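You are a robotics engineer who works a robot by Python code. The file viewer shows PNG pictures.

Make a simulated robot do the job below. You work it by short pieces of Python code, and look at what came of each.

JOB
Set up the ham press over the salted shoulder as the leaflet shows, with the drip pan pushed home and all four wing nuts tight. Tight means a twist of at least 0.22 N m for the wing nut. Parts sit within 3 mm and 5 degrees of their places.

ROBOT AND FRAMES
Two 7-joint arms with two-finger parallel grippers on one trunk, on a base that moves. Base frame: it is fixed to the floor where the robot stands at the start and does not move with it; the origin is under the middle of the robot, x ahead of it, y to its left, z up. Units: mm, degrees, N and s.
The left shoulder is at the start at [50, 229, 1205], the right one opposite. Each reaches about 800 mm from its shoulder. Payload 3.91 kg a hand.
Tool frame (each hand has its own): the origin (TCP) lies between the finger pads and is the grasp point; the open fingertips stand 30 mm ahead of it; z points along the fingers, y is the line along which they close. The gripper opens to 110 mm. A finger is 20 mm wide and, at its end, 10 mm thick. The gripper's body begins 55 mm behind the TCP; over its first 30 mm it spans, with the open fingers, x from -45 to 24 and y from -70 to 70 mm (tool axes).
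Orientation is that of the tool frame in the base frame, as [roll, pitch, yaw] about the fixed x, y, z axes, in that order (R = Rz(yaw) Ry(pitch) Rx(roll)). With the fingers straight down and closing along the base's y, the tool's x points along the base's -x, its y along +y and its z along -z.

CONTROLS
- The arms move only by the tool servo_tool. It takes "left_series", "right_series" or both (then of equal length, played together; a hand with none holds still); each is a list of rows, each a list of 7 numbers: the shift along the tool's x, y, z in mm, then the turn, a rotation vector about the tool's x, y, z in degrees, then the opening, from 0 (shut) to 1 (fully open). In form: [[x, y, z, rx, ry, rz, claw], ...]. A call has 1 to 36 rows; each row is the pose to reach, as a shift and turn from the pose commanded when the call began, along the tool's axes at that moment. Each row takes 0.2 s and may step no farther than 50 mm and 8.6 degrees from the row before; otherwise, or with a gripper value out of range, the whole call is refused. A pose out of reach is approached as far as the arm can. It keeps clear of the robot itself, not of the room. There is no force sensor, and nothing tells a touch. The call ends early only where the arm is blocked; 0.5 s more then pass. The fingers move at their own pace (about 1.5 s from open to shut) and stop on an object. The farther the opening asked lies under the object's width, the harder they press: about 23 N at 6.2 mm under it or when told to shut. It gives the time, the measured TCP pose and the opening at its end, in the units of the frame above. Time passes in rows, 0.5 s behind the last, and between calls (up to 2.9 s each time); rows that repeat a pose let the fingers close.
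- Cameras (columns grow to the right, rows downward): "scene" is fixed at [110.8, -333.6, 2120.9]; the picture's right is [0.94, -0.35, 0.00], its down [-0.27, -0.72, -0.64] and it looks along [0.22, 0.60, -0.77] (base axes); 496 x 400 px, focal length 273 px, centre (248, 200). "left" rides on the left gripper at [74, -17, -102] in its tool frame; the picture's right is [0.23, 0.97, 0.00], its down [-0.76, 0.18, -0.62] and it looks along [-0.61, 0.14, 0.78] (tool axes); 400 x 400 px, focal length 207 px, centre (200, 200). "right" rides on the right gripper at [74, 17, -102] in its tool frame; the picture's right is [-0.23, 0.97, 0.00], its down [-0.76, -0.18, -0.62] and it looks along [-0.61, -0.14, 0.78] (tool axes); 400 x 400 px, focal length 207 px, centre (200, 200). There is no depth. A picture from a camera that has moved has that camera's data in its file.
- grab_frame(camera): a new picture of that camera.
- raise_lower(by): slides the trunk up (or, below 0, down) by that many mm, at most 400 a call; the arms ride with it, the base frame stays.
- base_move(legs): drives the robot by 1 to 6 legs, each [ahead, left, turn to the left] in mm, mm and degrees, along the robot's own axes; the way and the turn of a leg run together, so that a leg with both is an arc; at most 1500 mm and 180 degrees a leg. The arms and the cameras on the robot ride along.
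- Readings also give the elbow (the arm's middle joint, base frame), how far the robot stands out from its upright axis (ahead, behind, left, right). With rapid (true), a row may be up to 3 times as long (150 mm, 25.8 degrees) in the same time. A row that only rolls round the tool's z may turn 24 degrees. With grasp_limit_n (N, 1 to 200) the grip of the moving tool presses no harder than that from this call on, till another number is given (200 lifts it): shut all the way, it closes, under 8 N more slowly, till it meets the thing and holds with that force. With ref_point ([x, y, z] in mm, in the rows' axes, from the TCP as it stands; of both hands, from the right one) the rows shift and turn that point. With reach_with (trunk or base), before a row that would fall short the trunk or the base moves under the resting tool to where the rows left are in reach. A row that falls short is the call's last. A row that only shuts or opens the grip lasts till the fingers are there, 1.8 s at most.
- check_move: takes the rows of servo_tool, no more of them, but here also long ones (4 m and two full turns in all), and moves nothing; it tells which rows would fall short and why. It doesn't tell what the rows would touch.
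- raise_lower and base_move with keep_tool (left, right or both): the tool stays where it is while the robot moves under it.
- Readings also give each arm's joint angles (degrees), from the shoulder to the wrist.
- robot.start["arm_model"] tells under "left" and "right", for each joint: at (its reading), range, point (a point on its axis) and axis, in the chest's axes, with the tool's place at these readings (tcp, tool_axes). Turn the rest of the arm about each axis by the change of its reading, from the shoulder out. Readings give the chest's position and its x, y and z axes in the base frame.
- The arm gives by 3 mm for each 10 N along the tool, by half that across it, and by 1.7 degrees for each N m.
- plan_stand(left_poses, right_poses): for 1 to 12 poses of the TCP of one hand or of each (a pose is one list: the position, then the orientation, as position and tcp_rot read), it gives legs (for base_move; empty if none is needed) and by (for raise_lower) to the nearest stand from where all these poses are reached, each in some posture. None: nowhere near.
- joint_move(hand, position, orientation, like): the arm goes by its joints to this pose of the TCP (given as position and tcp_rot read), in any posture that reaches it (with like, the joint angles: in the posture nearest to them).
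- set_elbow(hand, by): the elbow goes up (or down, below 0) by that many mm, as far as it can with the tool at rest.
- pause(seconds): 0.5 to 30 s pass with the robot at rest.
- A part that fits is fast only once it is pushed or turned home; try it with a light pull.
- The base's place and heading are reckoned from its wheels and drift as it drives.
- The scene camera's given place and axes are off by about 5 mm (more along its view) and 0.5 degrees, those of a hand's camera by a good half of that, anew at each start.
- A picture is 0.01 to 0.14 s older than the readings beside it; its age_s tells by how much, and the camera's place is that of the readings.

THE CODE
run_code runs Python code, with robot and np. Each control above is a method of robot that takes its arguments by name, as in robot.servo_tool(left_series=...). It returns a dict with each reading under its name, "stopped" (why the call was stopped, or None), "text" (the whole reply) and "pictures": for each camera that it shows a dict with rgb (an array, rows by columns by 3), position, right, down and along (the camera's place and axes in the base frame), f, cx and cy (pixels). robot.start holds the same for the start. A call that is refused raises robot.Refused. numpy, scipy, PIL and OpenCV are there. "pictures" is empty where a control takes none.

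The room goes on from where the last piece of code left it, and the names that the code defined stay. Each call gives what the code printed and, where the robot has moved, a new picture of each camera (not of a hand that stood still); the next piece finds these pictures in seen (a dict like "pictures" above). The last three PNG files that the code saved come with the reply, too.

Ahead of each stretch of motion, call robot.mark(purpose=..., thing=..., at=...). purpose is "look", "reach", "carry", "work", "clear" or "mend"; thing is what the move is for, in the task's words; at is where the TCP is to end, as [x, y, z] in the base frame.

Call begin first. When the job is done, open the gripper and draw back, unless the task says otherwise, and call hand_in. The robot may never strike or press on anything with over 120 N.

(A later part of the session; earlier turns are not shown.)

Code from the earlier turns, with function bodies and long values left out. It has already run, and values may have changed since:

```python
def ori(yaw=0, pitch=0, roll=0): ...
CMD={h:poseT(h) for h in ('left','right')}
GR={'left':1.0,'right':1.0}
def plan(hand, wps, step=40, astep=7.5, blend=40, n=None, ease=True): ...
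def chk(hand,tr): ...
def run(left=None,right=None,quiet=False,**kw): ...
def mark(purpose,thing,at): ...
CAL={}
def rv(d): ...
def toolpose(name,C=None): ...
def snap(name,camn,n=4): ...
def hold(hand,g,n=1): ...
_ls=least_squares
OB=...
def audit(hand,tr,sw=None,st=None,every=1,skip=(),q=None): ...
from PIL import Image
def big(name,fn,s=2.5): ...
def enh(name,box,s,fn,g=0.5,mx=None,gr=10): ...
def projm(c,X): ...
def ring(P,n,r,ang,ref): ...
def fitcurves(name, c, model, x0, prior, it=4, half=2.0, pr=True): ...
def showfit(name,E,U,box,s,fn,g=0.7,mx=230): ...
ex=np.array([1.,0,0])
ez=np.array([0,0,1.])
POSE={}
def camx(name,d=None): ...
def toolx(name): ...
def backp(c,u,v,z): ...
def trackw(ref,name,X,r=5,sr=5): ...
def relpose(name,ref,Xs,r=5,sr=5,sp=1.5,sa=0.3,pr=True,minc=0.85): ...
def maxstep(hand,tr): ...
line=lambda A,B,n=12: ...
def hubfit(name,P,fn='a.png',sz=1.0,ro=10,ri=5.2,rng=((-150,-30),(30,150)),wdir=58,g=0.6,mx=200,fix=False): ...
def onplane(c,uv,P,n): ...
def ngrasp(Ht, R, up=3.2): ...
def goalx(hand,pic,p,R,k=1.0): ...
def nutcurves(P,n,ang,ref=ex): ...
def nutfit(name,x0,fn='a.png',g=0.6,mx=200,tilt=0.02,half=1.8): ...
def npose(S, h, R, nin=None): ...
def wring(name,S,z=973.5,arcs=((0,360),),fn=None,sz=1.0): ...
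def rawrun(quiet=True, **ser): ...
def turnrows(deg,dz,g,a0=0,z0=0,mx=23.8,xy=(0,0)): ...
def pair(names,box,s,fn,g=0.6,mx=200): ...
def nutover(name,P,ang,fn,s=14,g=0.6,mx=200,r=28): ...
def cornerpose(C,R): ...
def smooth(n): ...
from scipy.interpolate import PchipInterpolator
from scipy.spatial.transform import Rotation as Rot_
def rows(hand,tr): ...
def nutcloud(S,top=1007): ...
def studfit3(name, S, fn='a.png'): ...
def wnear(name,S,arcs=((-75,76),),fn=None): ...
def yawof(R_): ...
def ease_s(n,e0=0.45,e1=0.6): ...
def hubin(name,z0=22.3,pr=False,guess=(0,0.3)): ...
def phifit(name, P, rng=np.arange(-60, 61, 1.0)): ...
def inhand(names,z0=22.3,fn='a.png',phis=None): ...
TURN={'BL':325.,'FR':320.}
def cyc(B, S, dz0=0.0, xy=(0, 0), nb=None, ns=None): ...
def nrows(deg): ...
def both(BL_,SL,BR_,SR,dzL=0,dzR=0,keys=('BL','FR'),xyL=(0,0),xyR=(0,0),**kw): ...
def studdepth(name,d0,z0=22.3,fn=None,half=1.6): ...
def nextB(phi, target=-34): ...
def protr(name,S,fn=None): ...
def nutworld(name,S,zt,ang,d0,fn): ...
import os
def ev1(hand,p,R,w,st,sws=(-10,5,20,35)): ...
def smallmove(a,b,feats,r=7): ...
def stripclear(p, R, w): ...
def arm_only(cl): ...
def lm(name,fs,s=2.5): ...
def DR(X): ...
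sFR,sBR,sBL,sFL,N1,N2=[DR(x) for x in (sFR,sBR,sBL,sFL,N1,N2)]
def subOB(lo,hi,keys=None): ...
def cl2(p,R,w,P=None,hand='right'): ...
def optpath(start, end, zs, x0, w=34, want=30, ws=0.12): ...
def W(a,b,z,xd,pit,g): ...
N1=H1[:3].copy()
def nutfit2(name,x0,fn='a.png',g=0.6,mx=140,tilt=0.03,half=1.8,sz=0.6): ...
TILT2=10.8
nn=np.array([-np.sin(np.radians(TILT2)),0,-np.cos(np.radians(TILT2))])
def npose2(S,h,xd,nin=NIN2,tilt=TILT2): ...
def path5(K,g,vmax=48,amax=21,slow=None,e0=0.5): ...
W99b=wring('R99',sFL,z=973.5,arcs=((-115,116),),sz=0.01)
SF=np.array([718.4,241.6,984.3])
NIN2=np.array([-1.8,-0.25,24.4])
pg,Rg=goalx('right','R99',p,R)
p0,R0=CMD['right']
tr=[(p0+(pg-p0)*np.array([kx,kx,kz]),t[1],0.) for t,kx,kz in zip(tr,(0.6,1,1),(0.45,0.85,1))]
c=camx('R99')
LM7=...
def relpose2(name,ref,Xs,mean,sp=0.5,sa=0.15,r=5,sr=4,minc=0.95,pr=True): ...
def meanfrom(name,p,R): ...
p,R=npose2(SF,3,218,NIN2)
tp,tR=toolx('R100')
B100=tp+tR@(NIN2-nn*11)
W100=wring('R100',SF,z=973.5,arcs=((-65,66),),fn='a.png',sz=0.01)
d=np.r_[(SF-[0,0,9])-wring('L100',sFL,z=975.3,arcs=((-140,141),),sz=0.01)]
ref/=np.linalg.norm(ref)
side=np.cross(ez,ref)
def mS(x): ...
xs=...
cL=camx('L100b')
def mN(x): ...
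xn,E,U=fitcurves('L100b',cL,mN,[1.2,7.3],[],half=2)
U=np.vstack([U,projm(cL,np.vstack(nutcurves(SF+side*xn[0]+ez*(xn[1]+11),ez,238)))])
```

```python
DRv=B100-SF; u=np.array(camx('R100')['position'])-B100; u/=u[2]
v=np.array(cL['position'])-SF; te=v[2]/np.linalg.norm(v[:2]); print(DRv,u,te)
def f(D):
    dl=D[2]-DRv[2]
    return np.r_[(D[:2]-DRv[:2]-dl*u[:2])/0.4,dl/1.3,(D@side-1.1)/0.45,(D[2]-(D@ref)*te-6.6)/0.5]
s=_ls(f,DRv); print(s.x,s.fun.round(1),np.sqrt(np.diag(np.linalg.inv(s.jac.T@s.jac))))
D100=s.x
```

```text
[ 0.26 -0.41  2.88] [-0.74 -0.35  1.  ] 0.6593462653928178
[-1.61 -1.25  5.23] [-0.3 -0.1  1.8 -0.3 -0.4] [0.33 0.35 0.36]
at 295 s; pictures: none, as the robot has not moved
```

```python
Bn=SF+side*xn[0]+ez*xn[1]   # nut base as placed in the left view
tR=toolx('R100')[1]; ims=[]
ray=np.array([74,17,-102.])-NIN2; ray/=-ray[2]
for dz in (0,1.2,2.4):
    nin=NIN2+ray*dz; tp=Bn-tR@(nin-nn*11); w=9.0
    E_=[line(np.array(a,float),np.array(b,float),8) for a,b in (((-10,w,30),(-10,w+10,30)),((-10,w+10,30),(10,w+10,30)),((10,w+10,30),(10,w+10,12)),((-10,w+10,30),(-10,w+10,12)),((-10,w,30),(-10,w,5)),((-10,-w,30),(-10,-w,5)),((-10,-w,30),(-10,-w-10,30)))]
    U=projm(cL,np.vstack(E_)@tR.T+tp)
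    showfit('L100b',np.zeros((0,2)),U,(365,205,400,255),13,'_t.png',0.45,160); ims.append(np.array(Image.open('_t.png').convert('RGB'))); print(nin.round(2))
os.remove('_t.png'); Image.fromarray(np.hstack(ims)).save('a.png')
print(CAL['fing'],CAL['right'])
```

```text
[-1.8  -0.25 24.4 ]
[-1.08 -0.09 23.2 ]
[-0.36  0.08 22.  ]
[ 0.32  0.94 -0.51] [-0.99  3.64 -0.28  0.33 -0.14 -0.15]
at 295 s; pictures: a.png
```

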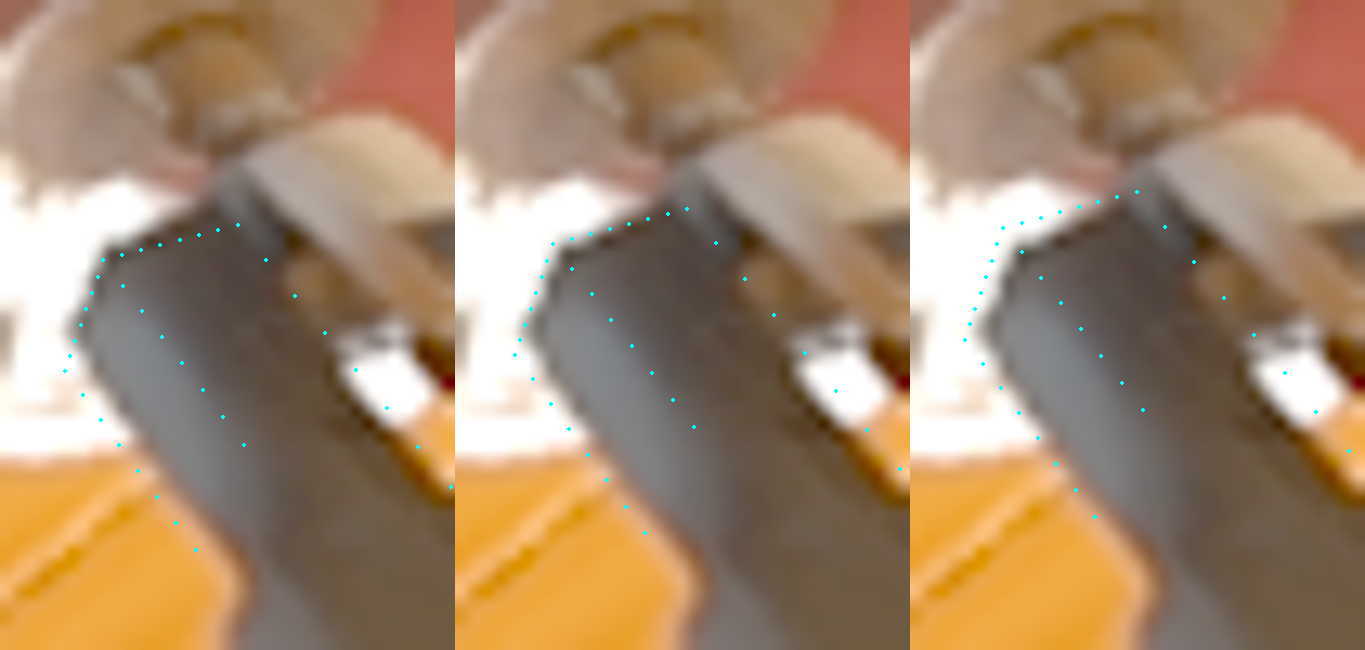

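```python
NIN2=np.array([-0.65,0.05,22.6])
p0,R0=CMD['right']; d=np.array([1.55,1.2,0])
tr=[(p0+d+[0,0,-2],R0,0.),(p0+d+[0,0,-5.5],R0,0.),(p0+d+[0,0,-8.3],R0,0.)]
mark('carry','wing nut',tr[-1][0])
run(right=tr)
snap('R101','right',n=8); snap('L101','left',n=16)
tp0,tR0=toolx('R100')
relpose2('R101','R100',[backp(camx('R100'),*projm(camx('R100'),X)[0],X[2])[0] for X in LM7],meanfrom('R101',tp0+d+[0,0,-7],tR0),sp=1.5)
print('moved',toolx('R101')[0]-tp0)
POSE['L101']=POSE['L100']+np.r_[toolpose('L100')[0]-toolpose('L101')[0],0,0,0]; cL=camx('L101')
xn1,E,U=fitcurves('L101',cL,mN,[0.5,1.0],[],half=2)
showfit('L101',E,U,(360,190,400,240),18,'b.png',0.6,200)
pair(['R100','R101'],(165,125,230,200),9,'a.png',0.6,150)
```

```text
t 295.8 stopped None base [329.75  55.12] 32.6 chest z 1137.0 out [675.0, 295.0, 372.0, 405.0]
left [ 750.66  469.92 1055.9 ] [180.   -0.2   0.2] w 46.0 elb [ 450.08  490.85 1226.2 ] q [108.6, 17.1, -104.3, 59.2, -70.4, 91.8, 7.7]
right [ 715.74  238.24 1017.6 ] [-179.7   11.  -141.8] w 17.9 elb [ 795.63  -62.47 1183.6 ] q [99.7, 26.7, -88.6, 109.2, -90.8, 90.4, -103.0]
right err [0.18 0.98 4.52] [0.09, -0.03, 0.13]
R101 corr [ 0.    0.74 -0.81  0.15  0.13 -0.03] mean [-0.45  0.61 -2.08 -0.12  0.13 -0.1 ] sd [0.25 0.28 0.39 0.12 0.09 0.1 ]
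   res [(0.99, [-0.1, 0.1]), (1.0, [0.0, 0.0]), (0.99, [0.2, -0.1]), (1.0, [-0.1, -0.0]), (0.99, [0.1, -0.1]), (1.0, [0.0, 0.2]), (0.99, [0.1, -0.0]), (0.99, [-0.1, -0.2]), (1.0, [-1.0, 0.9]), (0.95, [0.7, -1.2]), (0.99, [-0.3, -0.3]), (1.0, [0.5, 0.4])]
moved [ 2.    1.32 -5.74]
fit [0.37 0.84] sd [0.11 0.2 ] rms 0.05 n 16 / 16
at 296 s; pictures: scene, right, b.png, a.png
```

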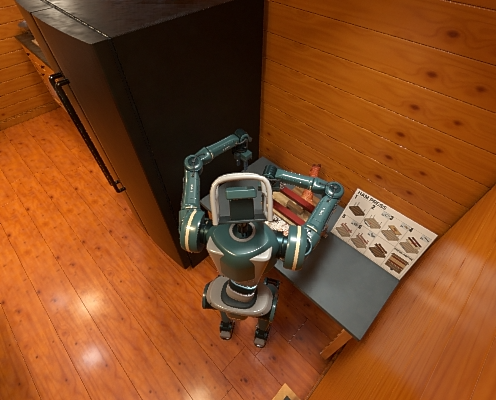

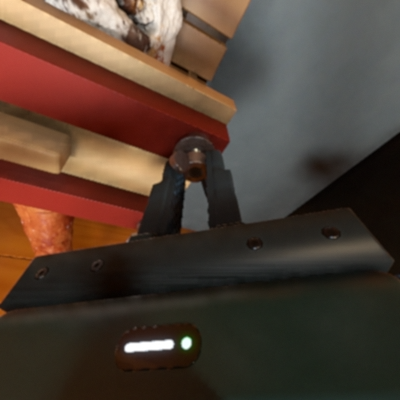

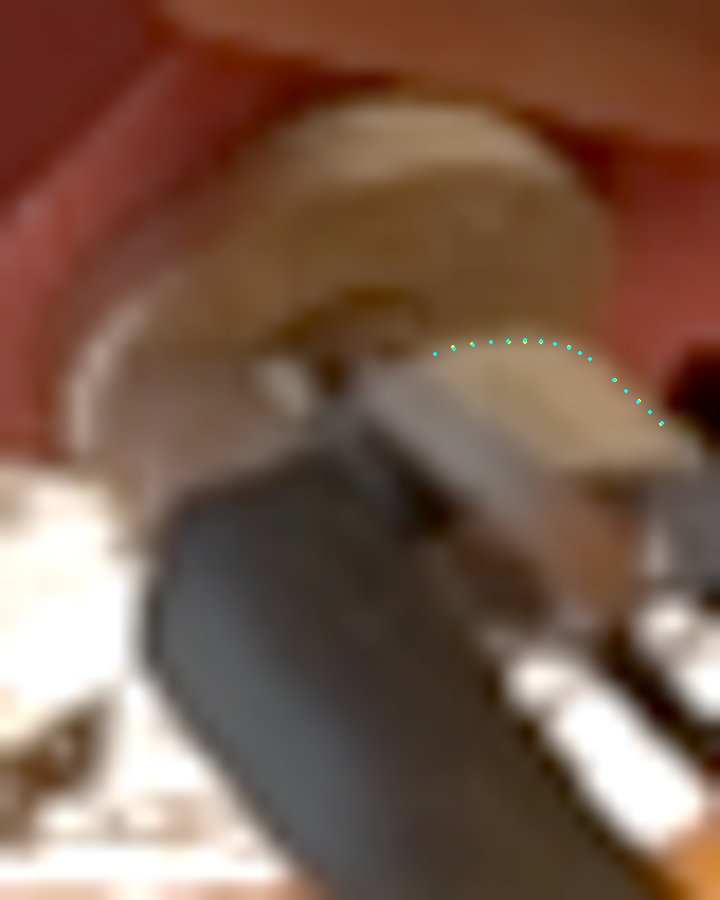

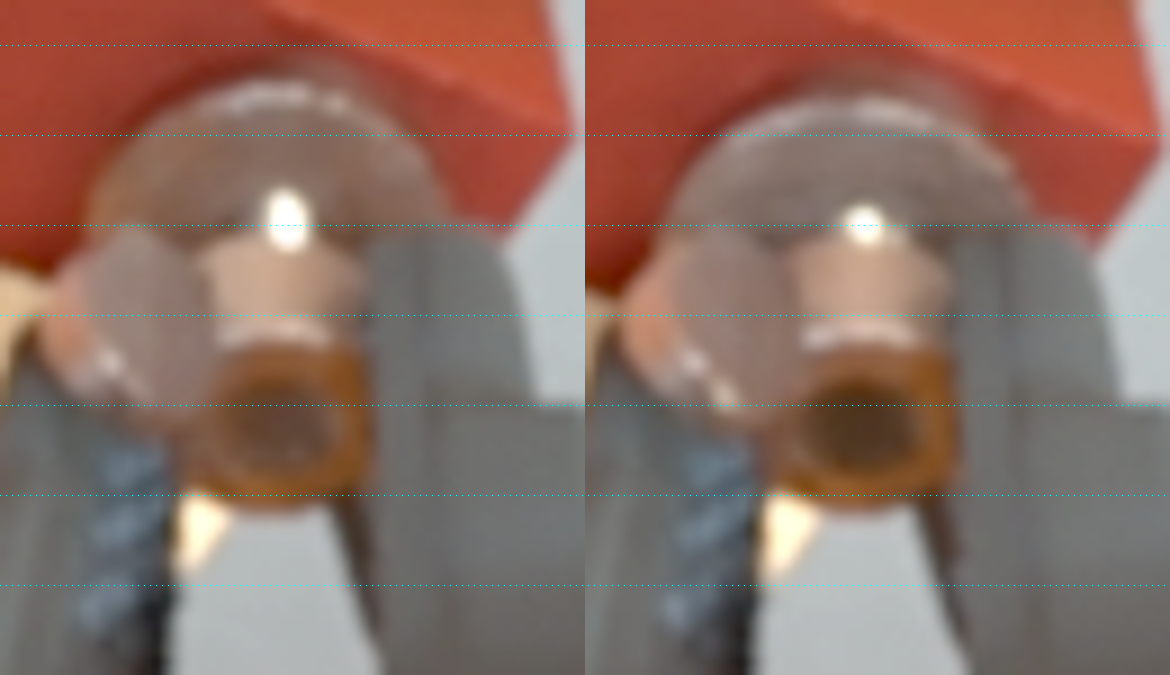

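```python
p0,R0=CMD['right']; C=p0+R0@NIN2
def cone(C,p0,R0,deg,dz,n,g=0.):
    out=[]
    for s in ease_s(n,0.5,0.55):
        Q=rv([0,0,-deg*s]); out.append((C+Q@(p0-C)-[0,0,dz*s],Q@R0,g))
    return out
tr=cone(C,p0,R0,264,1.1,16); print(maxstep('right',tr)); c=chk('right',tr); print(c)
if c=='every row is in reach':
    mark('work','wing nut',tr[-1][0])
    run(right=tr,rapid=True); TURN['FL']=264.
    snap('R102','right',n=8); snap('L102','left',n=16)
    big('R102','r.png',2.5); pair(['R101','R102'],(165,125,230,200),9,'a.png',0.6,150); pair(['L101','L102'],(355,190,400,245),12,'b.png',0.6,200)
```

```text
(np.float64(1.5022861447168012), np.float64(17.54152823920272))
every row is in reach
t 299.5 stopped None base [329.75  55.12] 32.6 chest z 1134.0 out [676.0, 295.0, 371.0, 429.0]
left [ 750.82  470.5  1055.9 ] [180.   -0.1   0.2] w 46.0 elb [ 448.97  486.74 1232.2 ] q [108.9, 17.0, -104.2, 58.7, -70.3, 92.2, 7.4]
right [ 721.67  237.51 1015.4 ] [-179.5   11.1  -45.8] w 17.9 elb [ 789.93  -84.38 1228.  ] q [110.1, 29.9, -102.6, 102.1, -67.8, 74.7, 146.8]
right err [-1.18  0.89  3.42] [0.23, 0.03, 0.09]
at 299 s; pictures: scene, right, r.png, a.png, b.png
```

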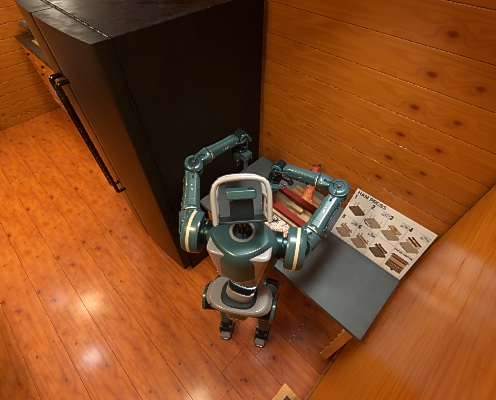

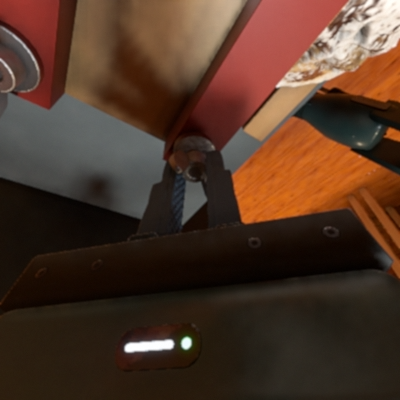

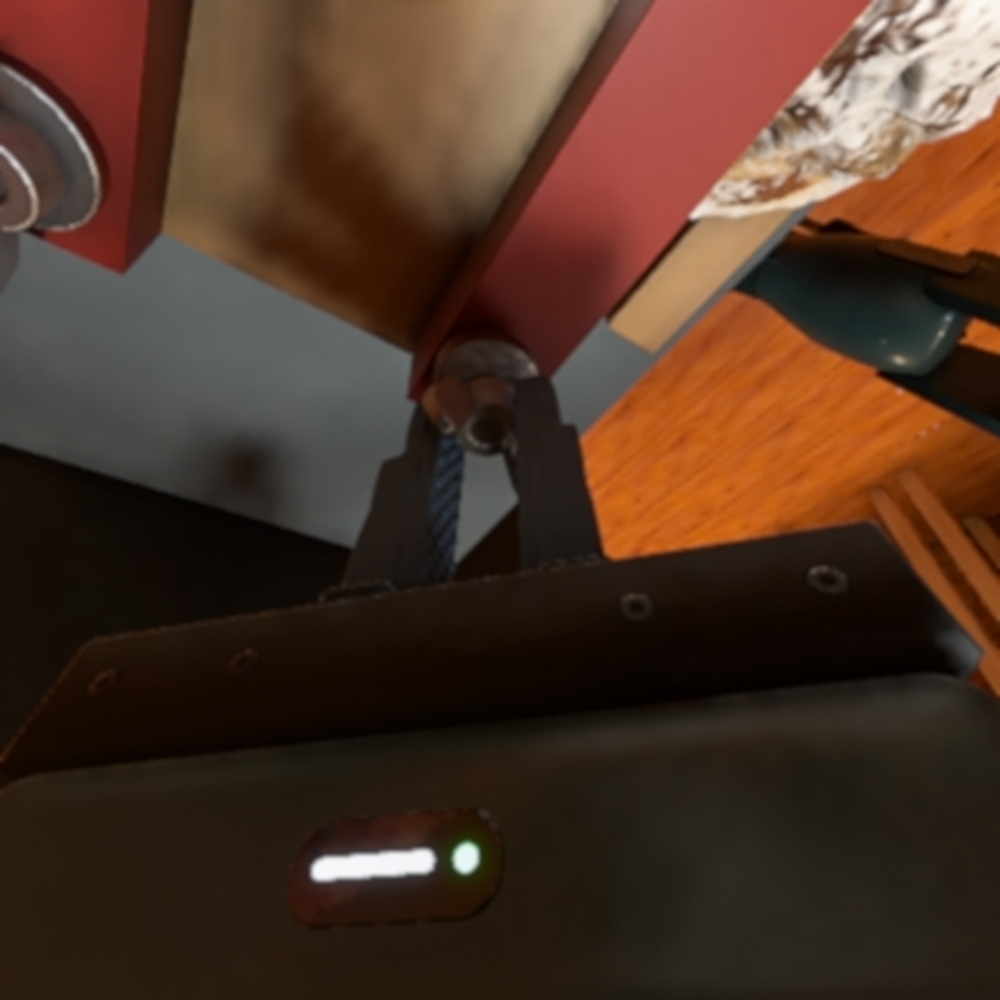

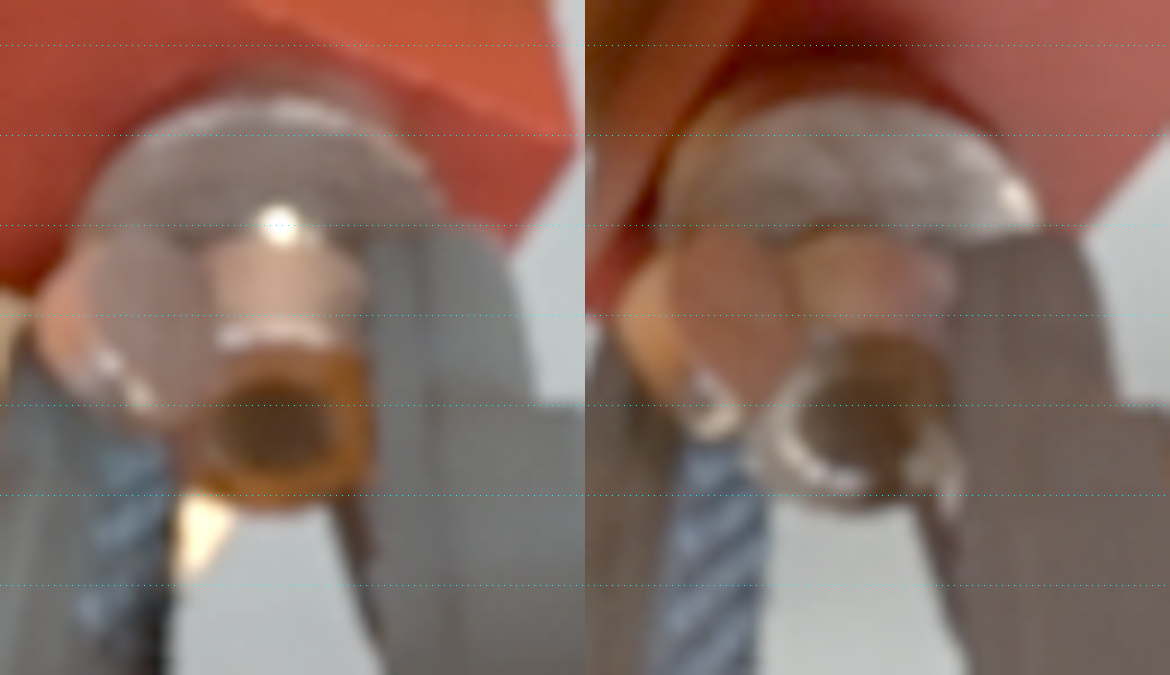

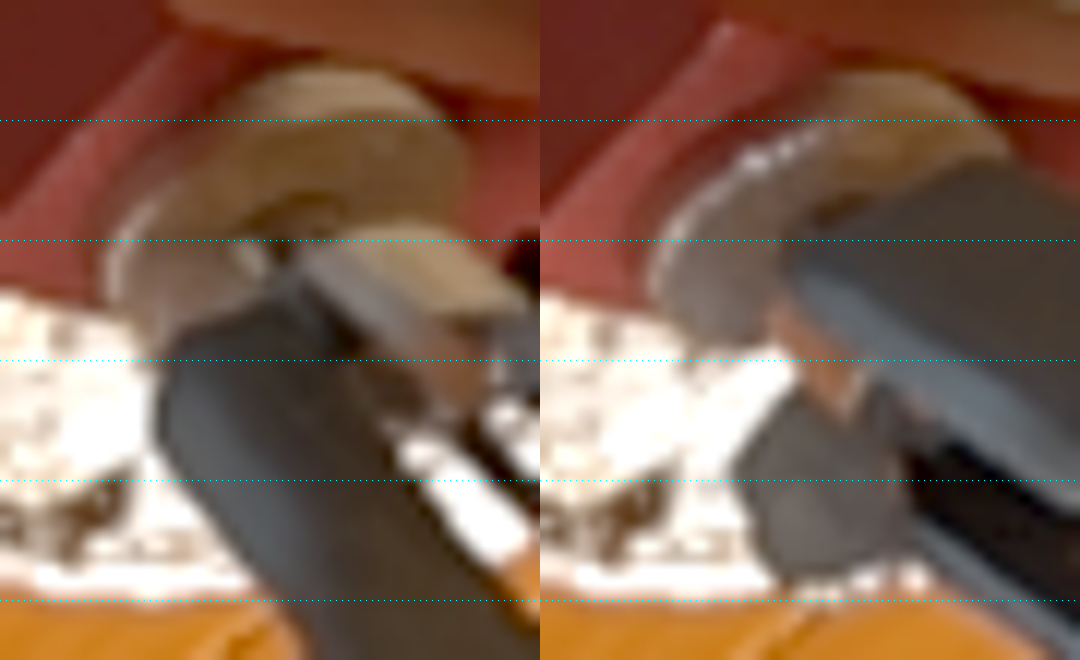

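```python
p0,R0=CMD['right']
mark('work','wing nut',p0+[0,0,5])
run(right=[(p0+[0,0,5.2],R0,0.)])
snap('R103','right',n=8); snap('L103','left',n=8)
fs=[(49,108,967),(66,93,941),(165,141,941),(262,141,941),(244,128,941),(278,88,900),(330,70,890),(360,45,890),(380,25,890),(38,78,975),(194,136,975)]
smallmove('R102','R103',fs)
pair(['R102','R103'],(165,125,230,200),9,'a.png',0.6,150); pair(['L102','L103'],(355,190,400,245),12,'b.png',0.6,200)
```

```text
t 299.9 stopped None base [329.75  55.12] 32.6 chest z 1133.8 out [676.0, 295.0, 371.0, 429.0]
left [ 750.68  470.68 1056.7 ] [180.   -0.1   0.2] w 46.0 elb [ 448.97  486.74 1232.2 ] q [108.9, 17.0, -104.2, 58.7, -70.3, 92.2, 7.4]
right [ 721.67  237.51 1015.4 ] [-179.6   11.1  -45.8] w 17.9 elb [ 790.15  -85.35 1225.  ] q [110.2, 29.9, -102.6, 102.1, -67.7, 74.7, 146.9]
right err [-1.18  0.89 -1.78] [0.16, 0.1, 0.11]
R102 R103 move (tool frame) [-0.11 -0.09  0.08 -0.04  0.11  0.21] sd [0.11 0.07 0.08 0.04 0.09 0.04] rms 0.61
  shifts [[0.11, 0.51], [-0.03, 0.59], [-0.01, 0.01], [0.1, -0.11], [0.02, -0.04], [-0.03, -0.2], [-0.05, -0.46], [-0.01, -0.61], [-0.18, -0.78], [-0.02, 0.4], [-0.01, 0.0]]
at 300 s; pictures: scene, a.png, b.png
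```

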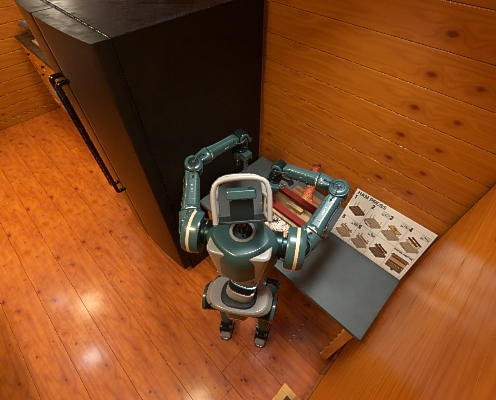

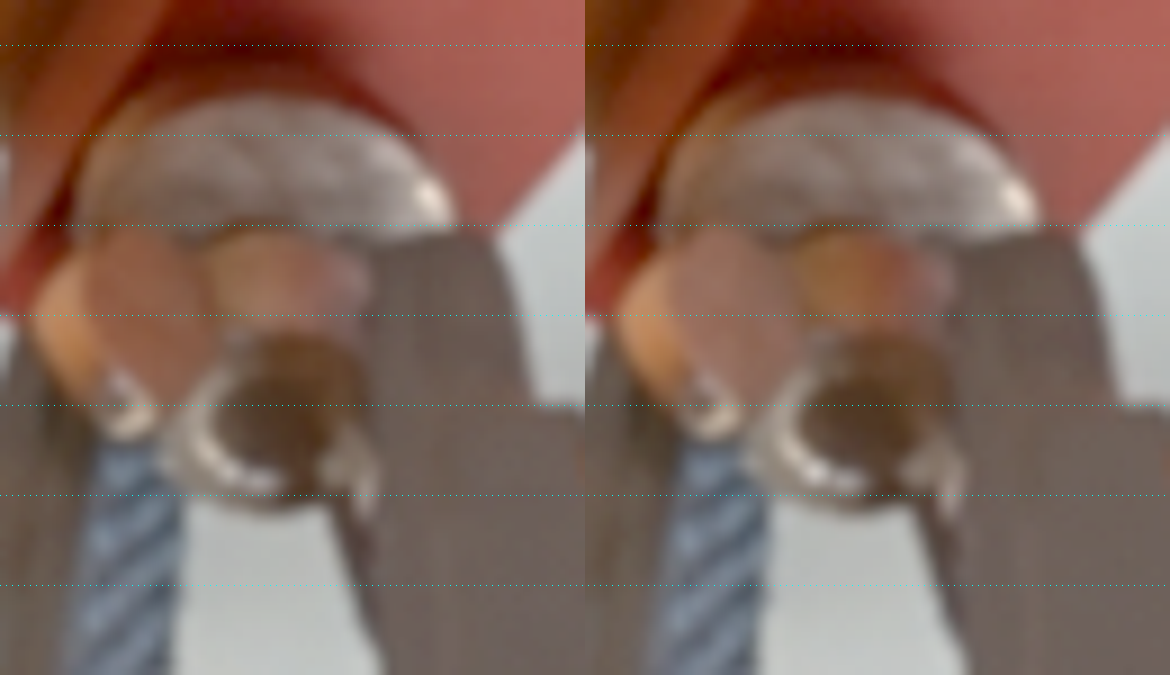

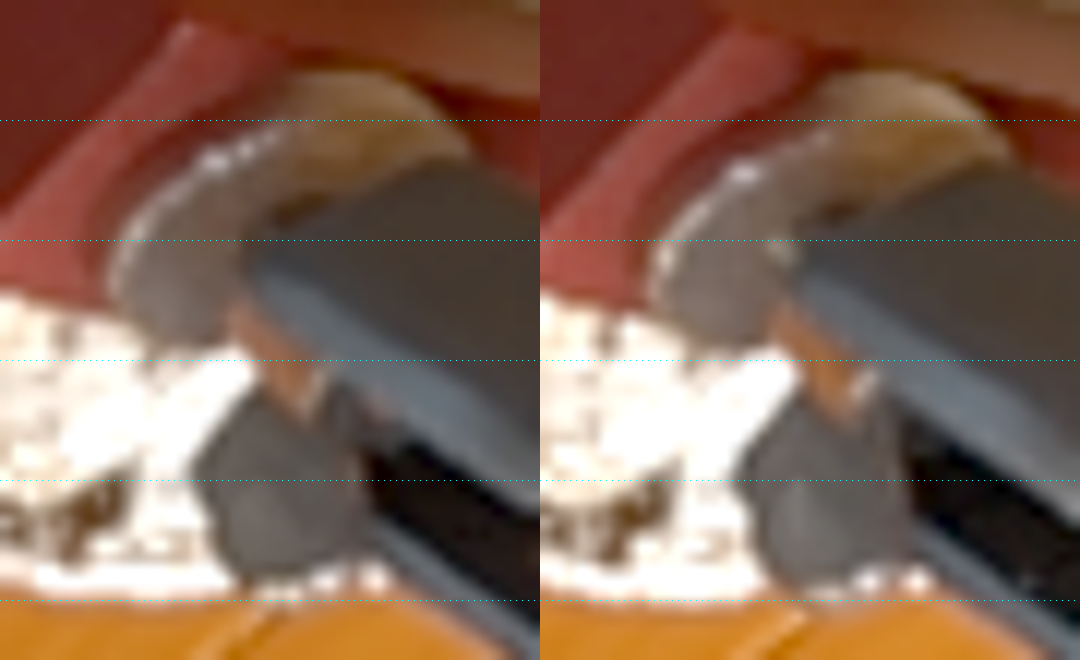

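```python
R1=ori(82-180,0,0); p1=ngrasp(N1,R1,up=2.8); print(p1)
for xd in (70,76,82,88,95): print(xd,cl2(p1,ori(xd-180,0,0),34).round(),cl2(p1+[0,0,20],ori(xd-180,0,0),34).round(),cl2(p1+[0,0,40],ori(xd-180,0,0),34).round(),cl2(p1+[0,0,60],ori(xd-180,0,0),34).round())
zs=[1030,990,950,915,885,860,840,820,798.5]
X1=optpath([945,-20,40,0],[p1[0],p1[1],76,0],zs,[[975,-15,45,0],[995,-12,50,0],[1005,-8,55,0],[1012,-3,60,0],[1018,4,65,0],[1022,10,70,0],[1025,16,74,0]])
```

```text
[1025.18   17.97  799.1 ]
70 [19. 50. 37. 26. 60.] [19. 52. 37. 26. 60.] [19. 54. 37. 26. 60.] [19. 54. 37. 23. 60.]
76 [21. 50. 37. 33. 60.] [21. 52. 37. 33. 60.] [21. 54. 37. 23. 60.] [21. 54. 37. 16. 60.]
82 [21. 50. 37. 40. 61.] [21. 52. 37. 27. 61.] [21. 54. 37. 17. 61.] [21. 54. 37. 10. 61.]
88 [24. 50. 37. 34. 61.] [24. 52. 37. 21. 61.] [24. 54. 37. 11. 61.] [24. 54. 37.  5. 61.]
95 [21. 50. 37. 28. 61.] [21. 52. 37. 15. 61.] [21. 54. 37.  5. 61.] [21. 54. 37. -1. 61.]
1030 [945. -20.  40.   0.] [109. 134. 116.  76.  70.]
990 [970.8 -15.7  46.5   2.8] [ 75. 102.  84.  51.  68.]
950 [989.5  -9.2  53.6   5.6] [51. 79. 61. 36. 41.]
915 [999.    0.5  58.9   7.3] [31. 68. 50. 31. 45.]
885 [1006.7    9.8   61.     7.9] [18. 53. 42. 23. 60.]
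860 [1012.5   11.2   64.6    6.5] [22. 51. 40. 25. 66.]
840 [1013.    11.6   68.1    4.4] [24. 52. 44. 29. 69.]
820 [1015.3   14.1   71.9    2.1] [28. 54. 42. 35. 69.]
798.5 [1025.2   18.    76.     0. ] [21. 50. 37. 33. 60.]
at 300 s; pictures: none, as the robot has not moved
```

```python
p0,R0=CMD['right']; g=0.34
K=np.array([[*p0,-46,TILT2],[p0[0]+1,p0[1]-1,1048,-46,9],[770,185,1068,-32,6],[860,70,1068,-2,2],[935,-5,1040,26,0],[985,-8,965,50,0],[1005,0,905,63,0],[1015,8,860,69,0],[1023.5,16.5,828,73,0],[N1[0],N1[1],814.5,73,0]])
trR=hold('right',g)+path5(K,g,amax=8.2,slow=[24,44,48,48,48,44,34,26,14])
print(len(trR),maxstep('right',trR))
for t in trR: print(t[0].round(),round(yawof(t[1])+180)%360,cl2(t[0],t[1],37).round())
pl,Rl=CMD['left']; nL=9
tl=plan('left',[([718.5,241.3,1048],ori(188,0,0),0.42)],n=nL)
trL=hold('left',GR['left'],len(trR)-nL-3)+tl
print(maxstep('left',trL),len(trL))
print([round(np.linalg.norm(a[0]-b[0])) for a,b in zip(trL,trR)])
OB['nuts']=np.vstack([nutcloud(sBL,1001),nutcloud(sFR,1001)])
audit('right',trR[3:],sw=4.5); print(chk('right',trR)); print(chk('left',tl))
```

```text
21 (np.float64(43.460101640584426), np.float64(9.023873943419781))
[ 723.  237. 1017.] 314 [ 67. 107. 154. 108.  57.]
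[ 723.  236. 1031.] 314 [ 80. 119. 167. 120.  59.]
[ 725.  235. 1051.] 314 [101. 137. 187. 139.  60.]
[ 750.  207. 1064.] 322 [115. 145. 198. 156.  46.]
[ 779.  174. 1068.] 331 [119. 149. 203. 170.  43.]
[ 803.  143. 1068.] 339 [121. 155. 208. 179.  54.]
[ 827.  112. 1068.] 346 [126. 167. 217. 180.  69.]
[ 849.   82. 1068.] 354 [136. 173. 230. 179.  70.]
[ 872.   56. 1067.] 2 [141. 173. 230. 179.  70.]
[ 894.   29. 1061.] 10 [136. 171. 223. 178.  68.]
[ 915.    6. 1052.] 18 [132. 163. 157. 118.  68.]
[ 935.   -5. 1040.] 26 [127. 145. 127.  81.  71.]
[ 953.   -7. 1023.] 34 [106. 127. 109.  65.  74.]
[969.  -8. 996.] 42 [ 83. 110.  92.  53.  68.]
[984.  -8. 967.] 50 [65. 95. 77. 44. 51.]
[998.  -4. 931.] 58 [40. 82. 64. 39. 42.]
[1007.    2.  895.] 65 [10. 70. 54. 37. 51.]
[1014.    7.  863.] 69 [13. 58. 48. 29. 59.]
[1021.   14.  838.] 72 [23. 53. 41. 29. 63.]
[1025.   18.  820.] 73 [21. 52. 37. 30. 59.]
[1025.   18.  814.] 73 [21. 51. 36. 29. 59.]
(np.float64(32.08301466893215), np.float64(1.1111111111111114)) 18
[238, 236, 237, 263, 297, 331, 367, 400, 432, 454, 462, 452, 437, 424, 416, 410, 411, 420]
right joint margin 17 end q [ 76.  45. -90.  54. -92.  76. -31.] elbow [ 795. -161. 1077.] [(10, ('body', 'leaflet'), [1007.0, 2.0, 895.0]), (21, ('body', 'wall'), [1025.0, 18.0, 820.0]), (29, ('cam', 'shank'), [1014.0, 7.0, 863.0]), (29, ('cam', 'wall'), [1025.0, 18.0, 814.0])]
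every row is in reach
left hand would fall short: row 7, 8, 9 (row 7: the arm would meet the other arm; short by 23.0 mm and 1.0 degrees; the last pose is in reach with the trunk moved by -250.0 mm; with reach_with the robot looks for a place from which the rows are in reach)
at 300 s; pictures: scene
```

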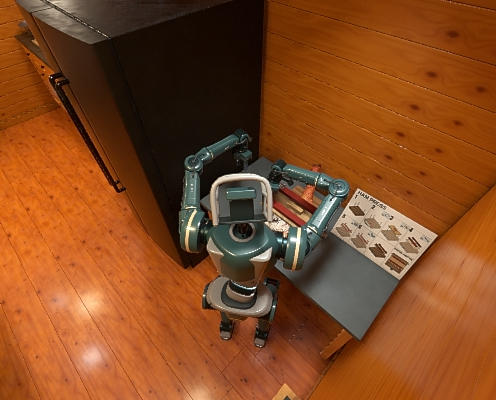

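```python
K=np.array([[*p0,-46,TILT2],[p0[0]+1,p0[1]-1,1048,-46,9],[770,185,1068,-31,6],[860,75,1068,-2,2],[935,8,1040,26,0],[982,4,965,49,0],[1002,9,905,61,0],[1013,14,860,67,0],[1023.5,17.5,828,72,0],[N1[0],N1[1],814.5,73,0]])
trR=hold('right',g)+path5(K,g,amax=7.6,slow=[24,44,48,48,48,44,34,26,14])
print(len(trR),maxstep('right',trR),[cl2(t[0],t[1],37).min().round() for t in trR[-9:]])
trL=hold('left',GR['left'],len(trR)-nL-3)+tl
if maxstep('right',trR)[1]<8.58 and min(cl2(t[0],t[1],37).min() for t in trR[-9:])>15 and chk('right',trR)=='every row is in reach':
    mark('reach','wing nut',trR[-1][0])
    run(left=trL,right=trR)
    snap('R104','right',n=8); snap('L104','left',n=8); big('R104','r.png',2.5); big('L104','l.png',2.5)
```

```text
21 (np.float64(41.11035989780572), np.float64(9.007696414886057)) [np.float64(66.0), np.float64(57.0), np.float64(48.0), np.float64(42.0), np.float64(22.0), np.float64(17.0), np.float64(24.0), np.float64(21.0), np.float64(21.0)]
at 300 s; pictures: none, as the robot has not moved
```

```python
def path6(K,g,slow,amax=8.3,e0=0.6,e1=0.5):
    d=np.diff(K,axis=0); L=np.linalg.norm(d[:,:3],axis=1); A=np.hypot(d[:,3],d[:,4]); v=np.array(slow,float)
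    T_=np.r_[0,np.cumsum(np.maximum(L/v,A/amax))]; f=PchipInterpolator(T_,K,axis=0)
    t=np.linspace(0,T_[-1],1500); X=f(t); dd=np.diff(X,axis=0); vv=np.interp(t[1:],(T_[1:]+T_[:-1])/2,v)
    c=np.r_[0,np.cumsum(np.maximum(np.linalg.norm(dd[:,:3],axis=1)/vv,np.hypot(dd[:,3],dd[:,4])/amax))]
    n=int(np.ceil(c[-1]+2-e0-e1)); s=ease_s(n,e0,e1)*c[-1]
    return [(x[:3],ori(x[3]-180,x[4],0),g) for x in f(np.interp(s,c,t))]
trR=hold('right',g)+path6(K,g,[24,44,48,48,48,44,34,26,14])
print(len(trR),maxstep('right',trR),[cl2(t[0],t[1],37).min().round() for t in trR[-9:]],[t[0].round().tolist() for t in trR[:5]])
trL=hold('left',GR['left'],len(trR)-nL-3)+tl
if maxstep('right',trR)[1]<8.58 and min(cl2(t[0],t[1],37).min() for t in trR[-9:])>15 and chk('right',trR)=='every row is in reach':
    mark('reach','wing nut',trR[-1][0])
    run(left=trL,right=trR)
    snap('R104','right',n=8); snap('L104','left',n=8); big('R104','r.png',2.5); big('L104','l.png',2.5)
```

```text
20 (np.float64(41.70496360255129), np.float64(8.24948623569859)) [np.float64(68.0), np.float64(58.0), np.float64(49.0), np.float64(42.0), np.float64(22.0), np.float64(17.0), np.float64(24.0), np.float64(21.0), np.float64(21.0)] [[723.0, 237.0, 1017.0], [723.0, 236.0, 1031.0], [731.0, 228.0, 1056.0], [756.0, 201.0, 1066.0], [781.0, 172.0, 1068.0]]
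t 304.8 stopped None base [329.75  55.12] 32.6 chest z 1136.6 out [661.0, 295.0, 295.0, 494.0]
left [ 718.55  241.02 1045.5 ] [180.   -0.2   8. ] w 46.0 elb [ 487.94  433.59 1251.1 ] q [113.0, 4.4, -100.1, 83.2, -66.4, 85.0, 51.1]
right [1025.62   18.99  814.9 ] [-179.7    0.1   72.7] w 37.7 elb [ 801.05 -154.5  1098.7 ] q [82.1, 43.9, -103.8, 53.1, -82.6, 71.4, -31.6]
left err [ 0.05 -0.28 -2.5 ] [0.03, -0.2, -0.0]
right err [0.44 1.02 0.4 ] [-0.01, 0.32, -0.3]
at 305 s; pictures: scene, right, left, r.png, l.png
```

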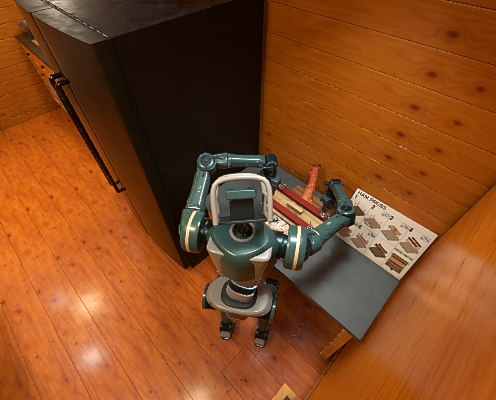

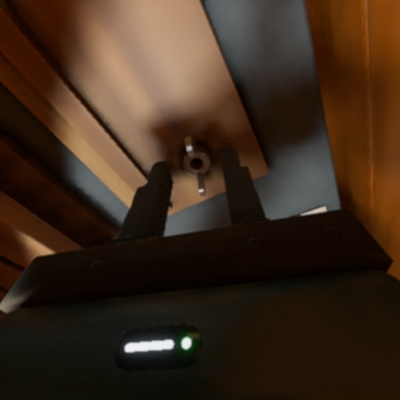

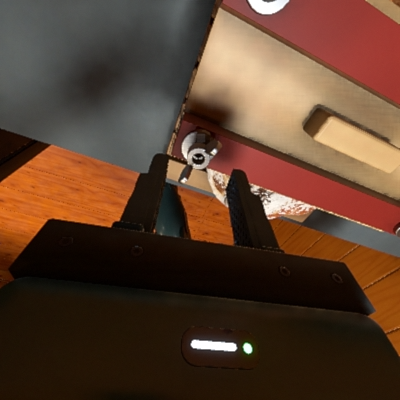

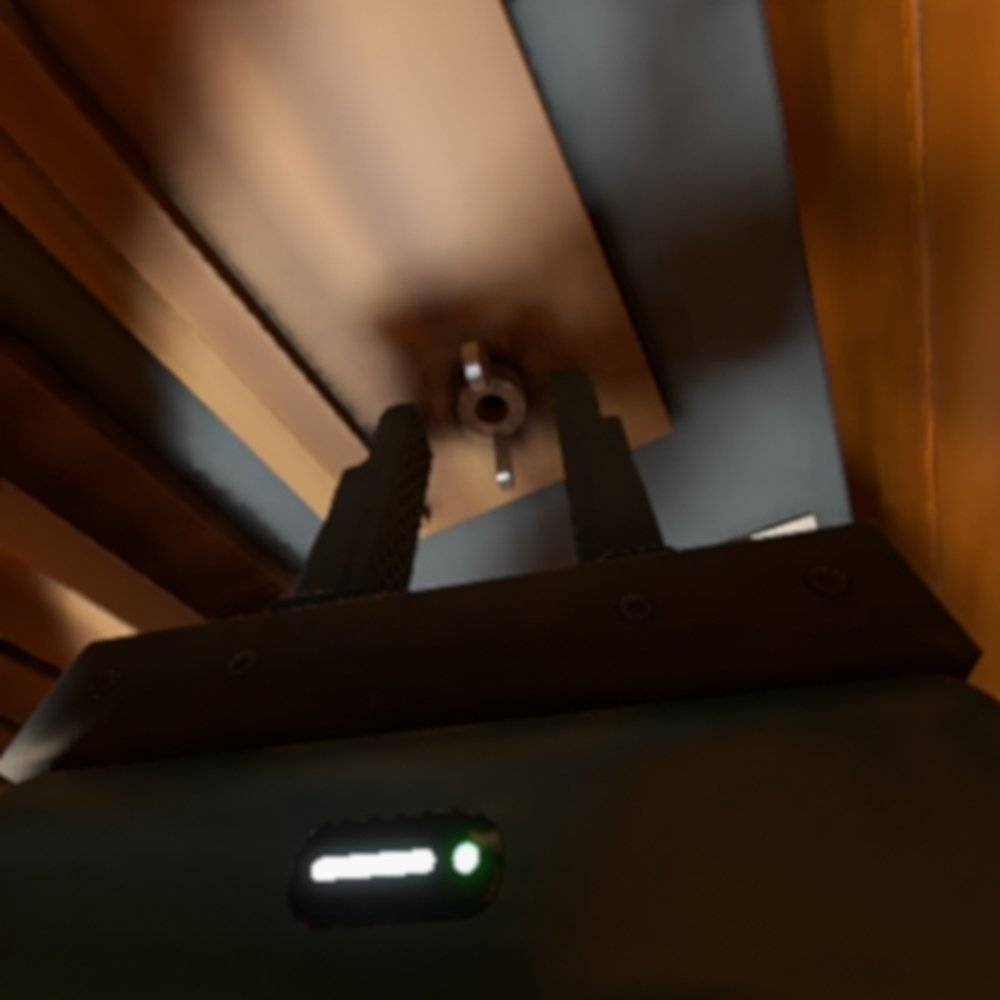

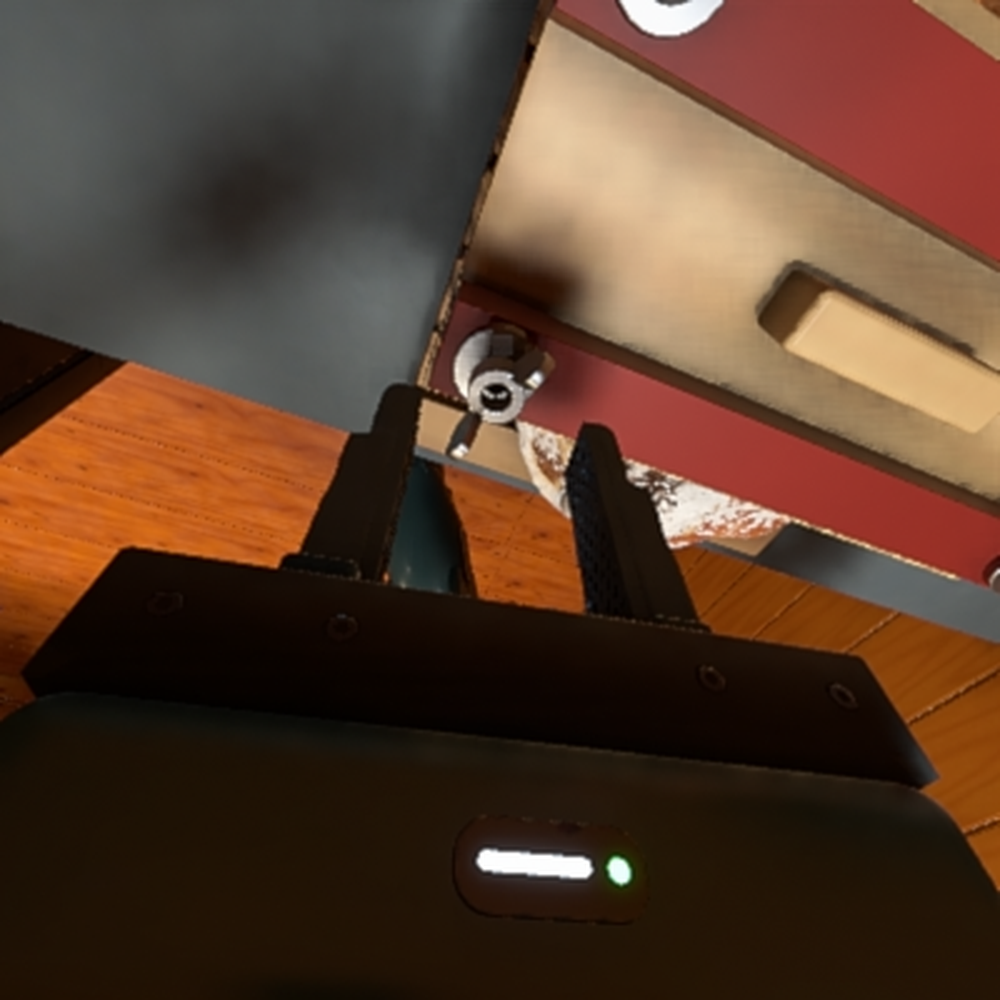

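```python
for nm,h in (('R104','right'),('L104','left')): POSE[nm]=0.6*meanfrom(nm,*CMD[h]); print(nm,toolx(nm)[0])
h1=hubfit('R104',N1,fn='a.png',wdir=73,sz=0.3,rng=((-145,-35),(35,145)),mx=120)
h1b=hubfit('R104',N1,fn=None,wdir=73,sz=4,rng=((-145,-35),(35,145)),fix=True)
c=camx('R104'); print('mat corners',backp(c,[671/2.5,421/2.5],[431/2.5,540/2.5],765.5))
hF=hubfit('L104',np.r_[SF[:2],993.3],fn='b.png',wdir=156,sz=0.3,rng=((-145,-35),(35,145)))
hFb=hubfit('L104',np.r_[SF[:2],993.3],fn=None,wdir=156,sz=4,rng=((-145,-35),(35,145)),fix=True)
nutover('L104',hF[:3],156,'c.png',r=30)
```

```text
R104 [1025.63   18.49  814.7 ]
L104 [ 718.84  241.03 1047.03]
fit [1025.18   16.39  777.3    10.09    5.33] sd [0.1  0.15 0.3  0.06 0.05] rms 0.12 n 52 / 52
fit [1025.66   17.14  778.91    9.99    5.24] sd [0.27 0.42 0.9  0.05 0.05] rms 0.12 n 52 / 52
mat corners [[1070.24  -26.48  765.5 ]
 [ 966.8   -25.74  765.5 ]]
fit [718.1  241.11 993.3    9.49   5.71] sd [0.16 0.08 0.3  0.07 0.06] rms 0.2 n 50 / 52
fit [715.   239.97 986.9    9.94   5.86] sd [0.94 0.36 1.93 0.1  0.09] rms 0.21 n 50 / 52
at 305 s; pictures: a.png, b.png, c.png
```

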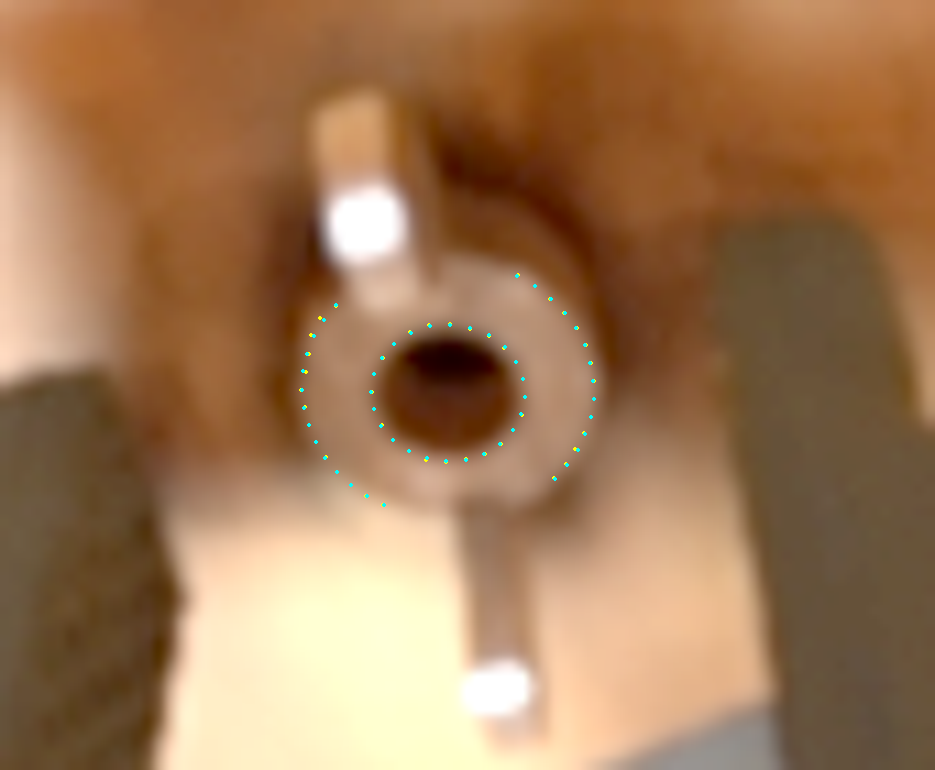

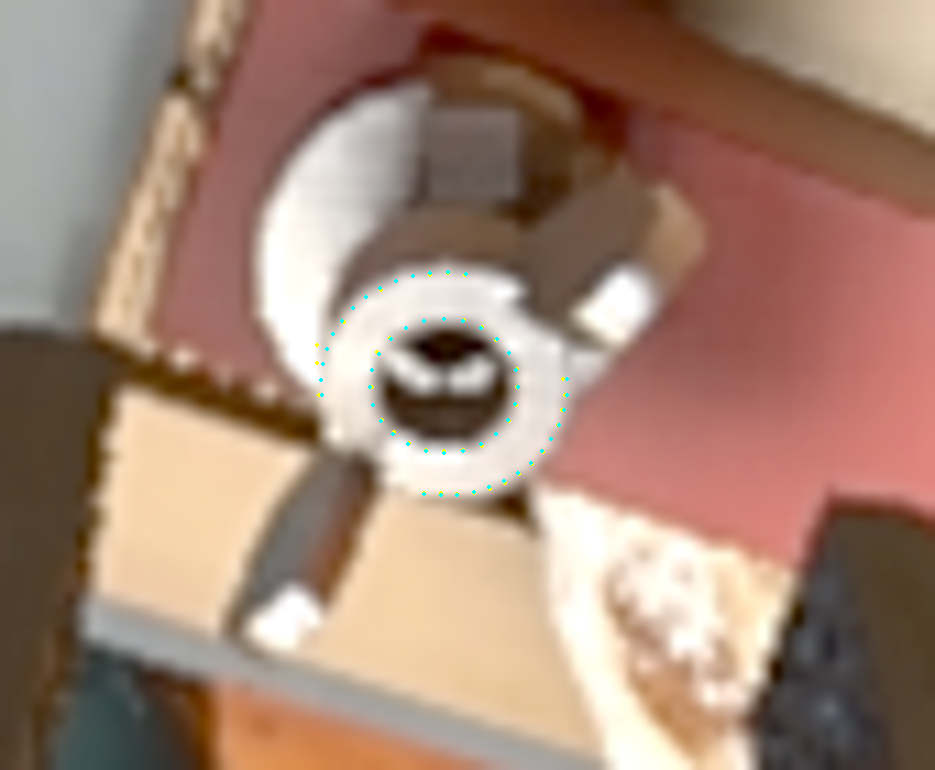

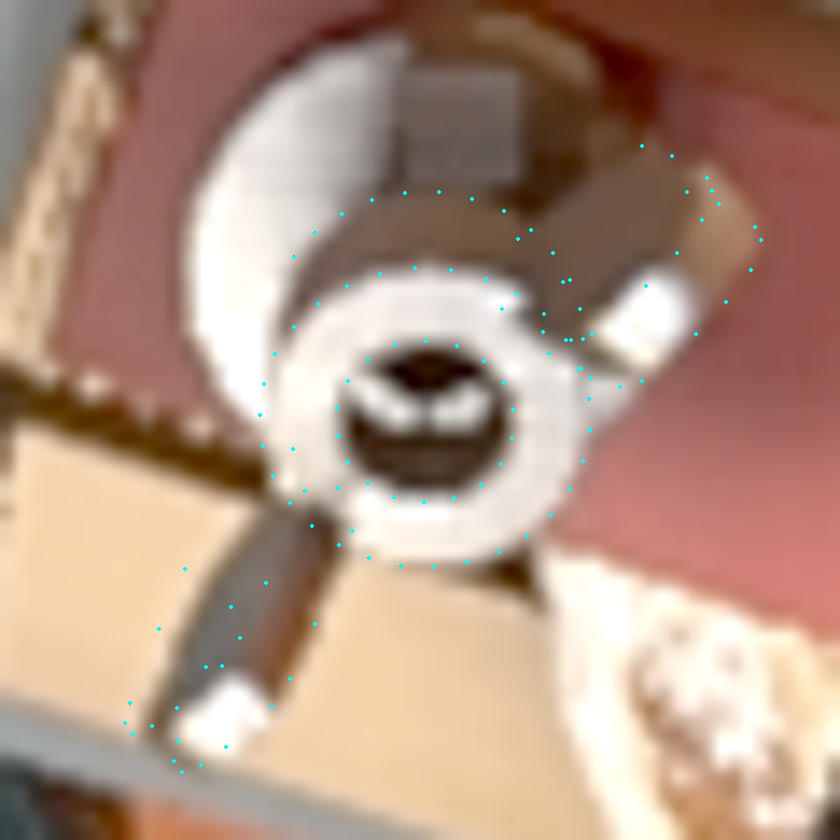

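```python
p,R_=CMD['right']; tp=toolx('R104')[0]; pg=p+np.r_[1025.6-tp[0],17.1-tp[1],-14.3]; print(pg-p)
tr=[(p+(pg-p)*k,R_,GR['right']) for k in (0.45,0.85,1.0)]+[(pg,R_,0.)]
mark('reach','wing nut',pg)
run(right=tr)
snap('R105','right',n=8)
x105=nutfit('R105',[0,0.2,22,0,0,0],fn='a.png',mx=120); print(hubin('R105',22.0))
```

```text
[ -0.03  -1.39 -14.3 ]
t 306.5 stopped None base [329.75  55.12] 32.6 chest z 1136.6 out [660.0, 295.0, 295.0, 492.0]
left [ 718.59  241.12 1045.5 ] [180.   -0.2   8. ] w 46.0 elb [ 487.94  433.59 1251.1 ] q [113.0, 4.4, -100.1, 83.2, -66.4, 85.0, 51.1]
right [1026.03   17.49  799.5 ] [-179.8    0.1   73.3] w 19.2 elb [ 797.32 -152.58 1090.3 ] q [80.5, 43.3, -103.8, 51.9, -82.6, 70.0, -32.5]
right err [ 0.88  0.9  -0.7 ] [-0.04, 0.22, 0.3]
fit [-0.6  -0.14 23.15 -0.01  0.01  0.  ] sd [0.46 0.14 0.77 0.01 0.01 1.  ] rms 0.26 n 45 / 50
[0.02 0.09]
at 307 s; pictures: scene, right, a.png
```

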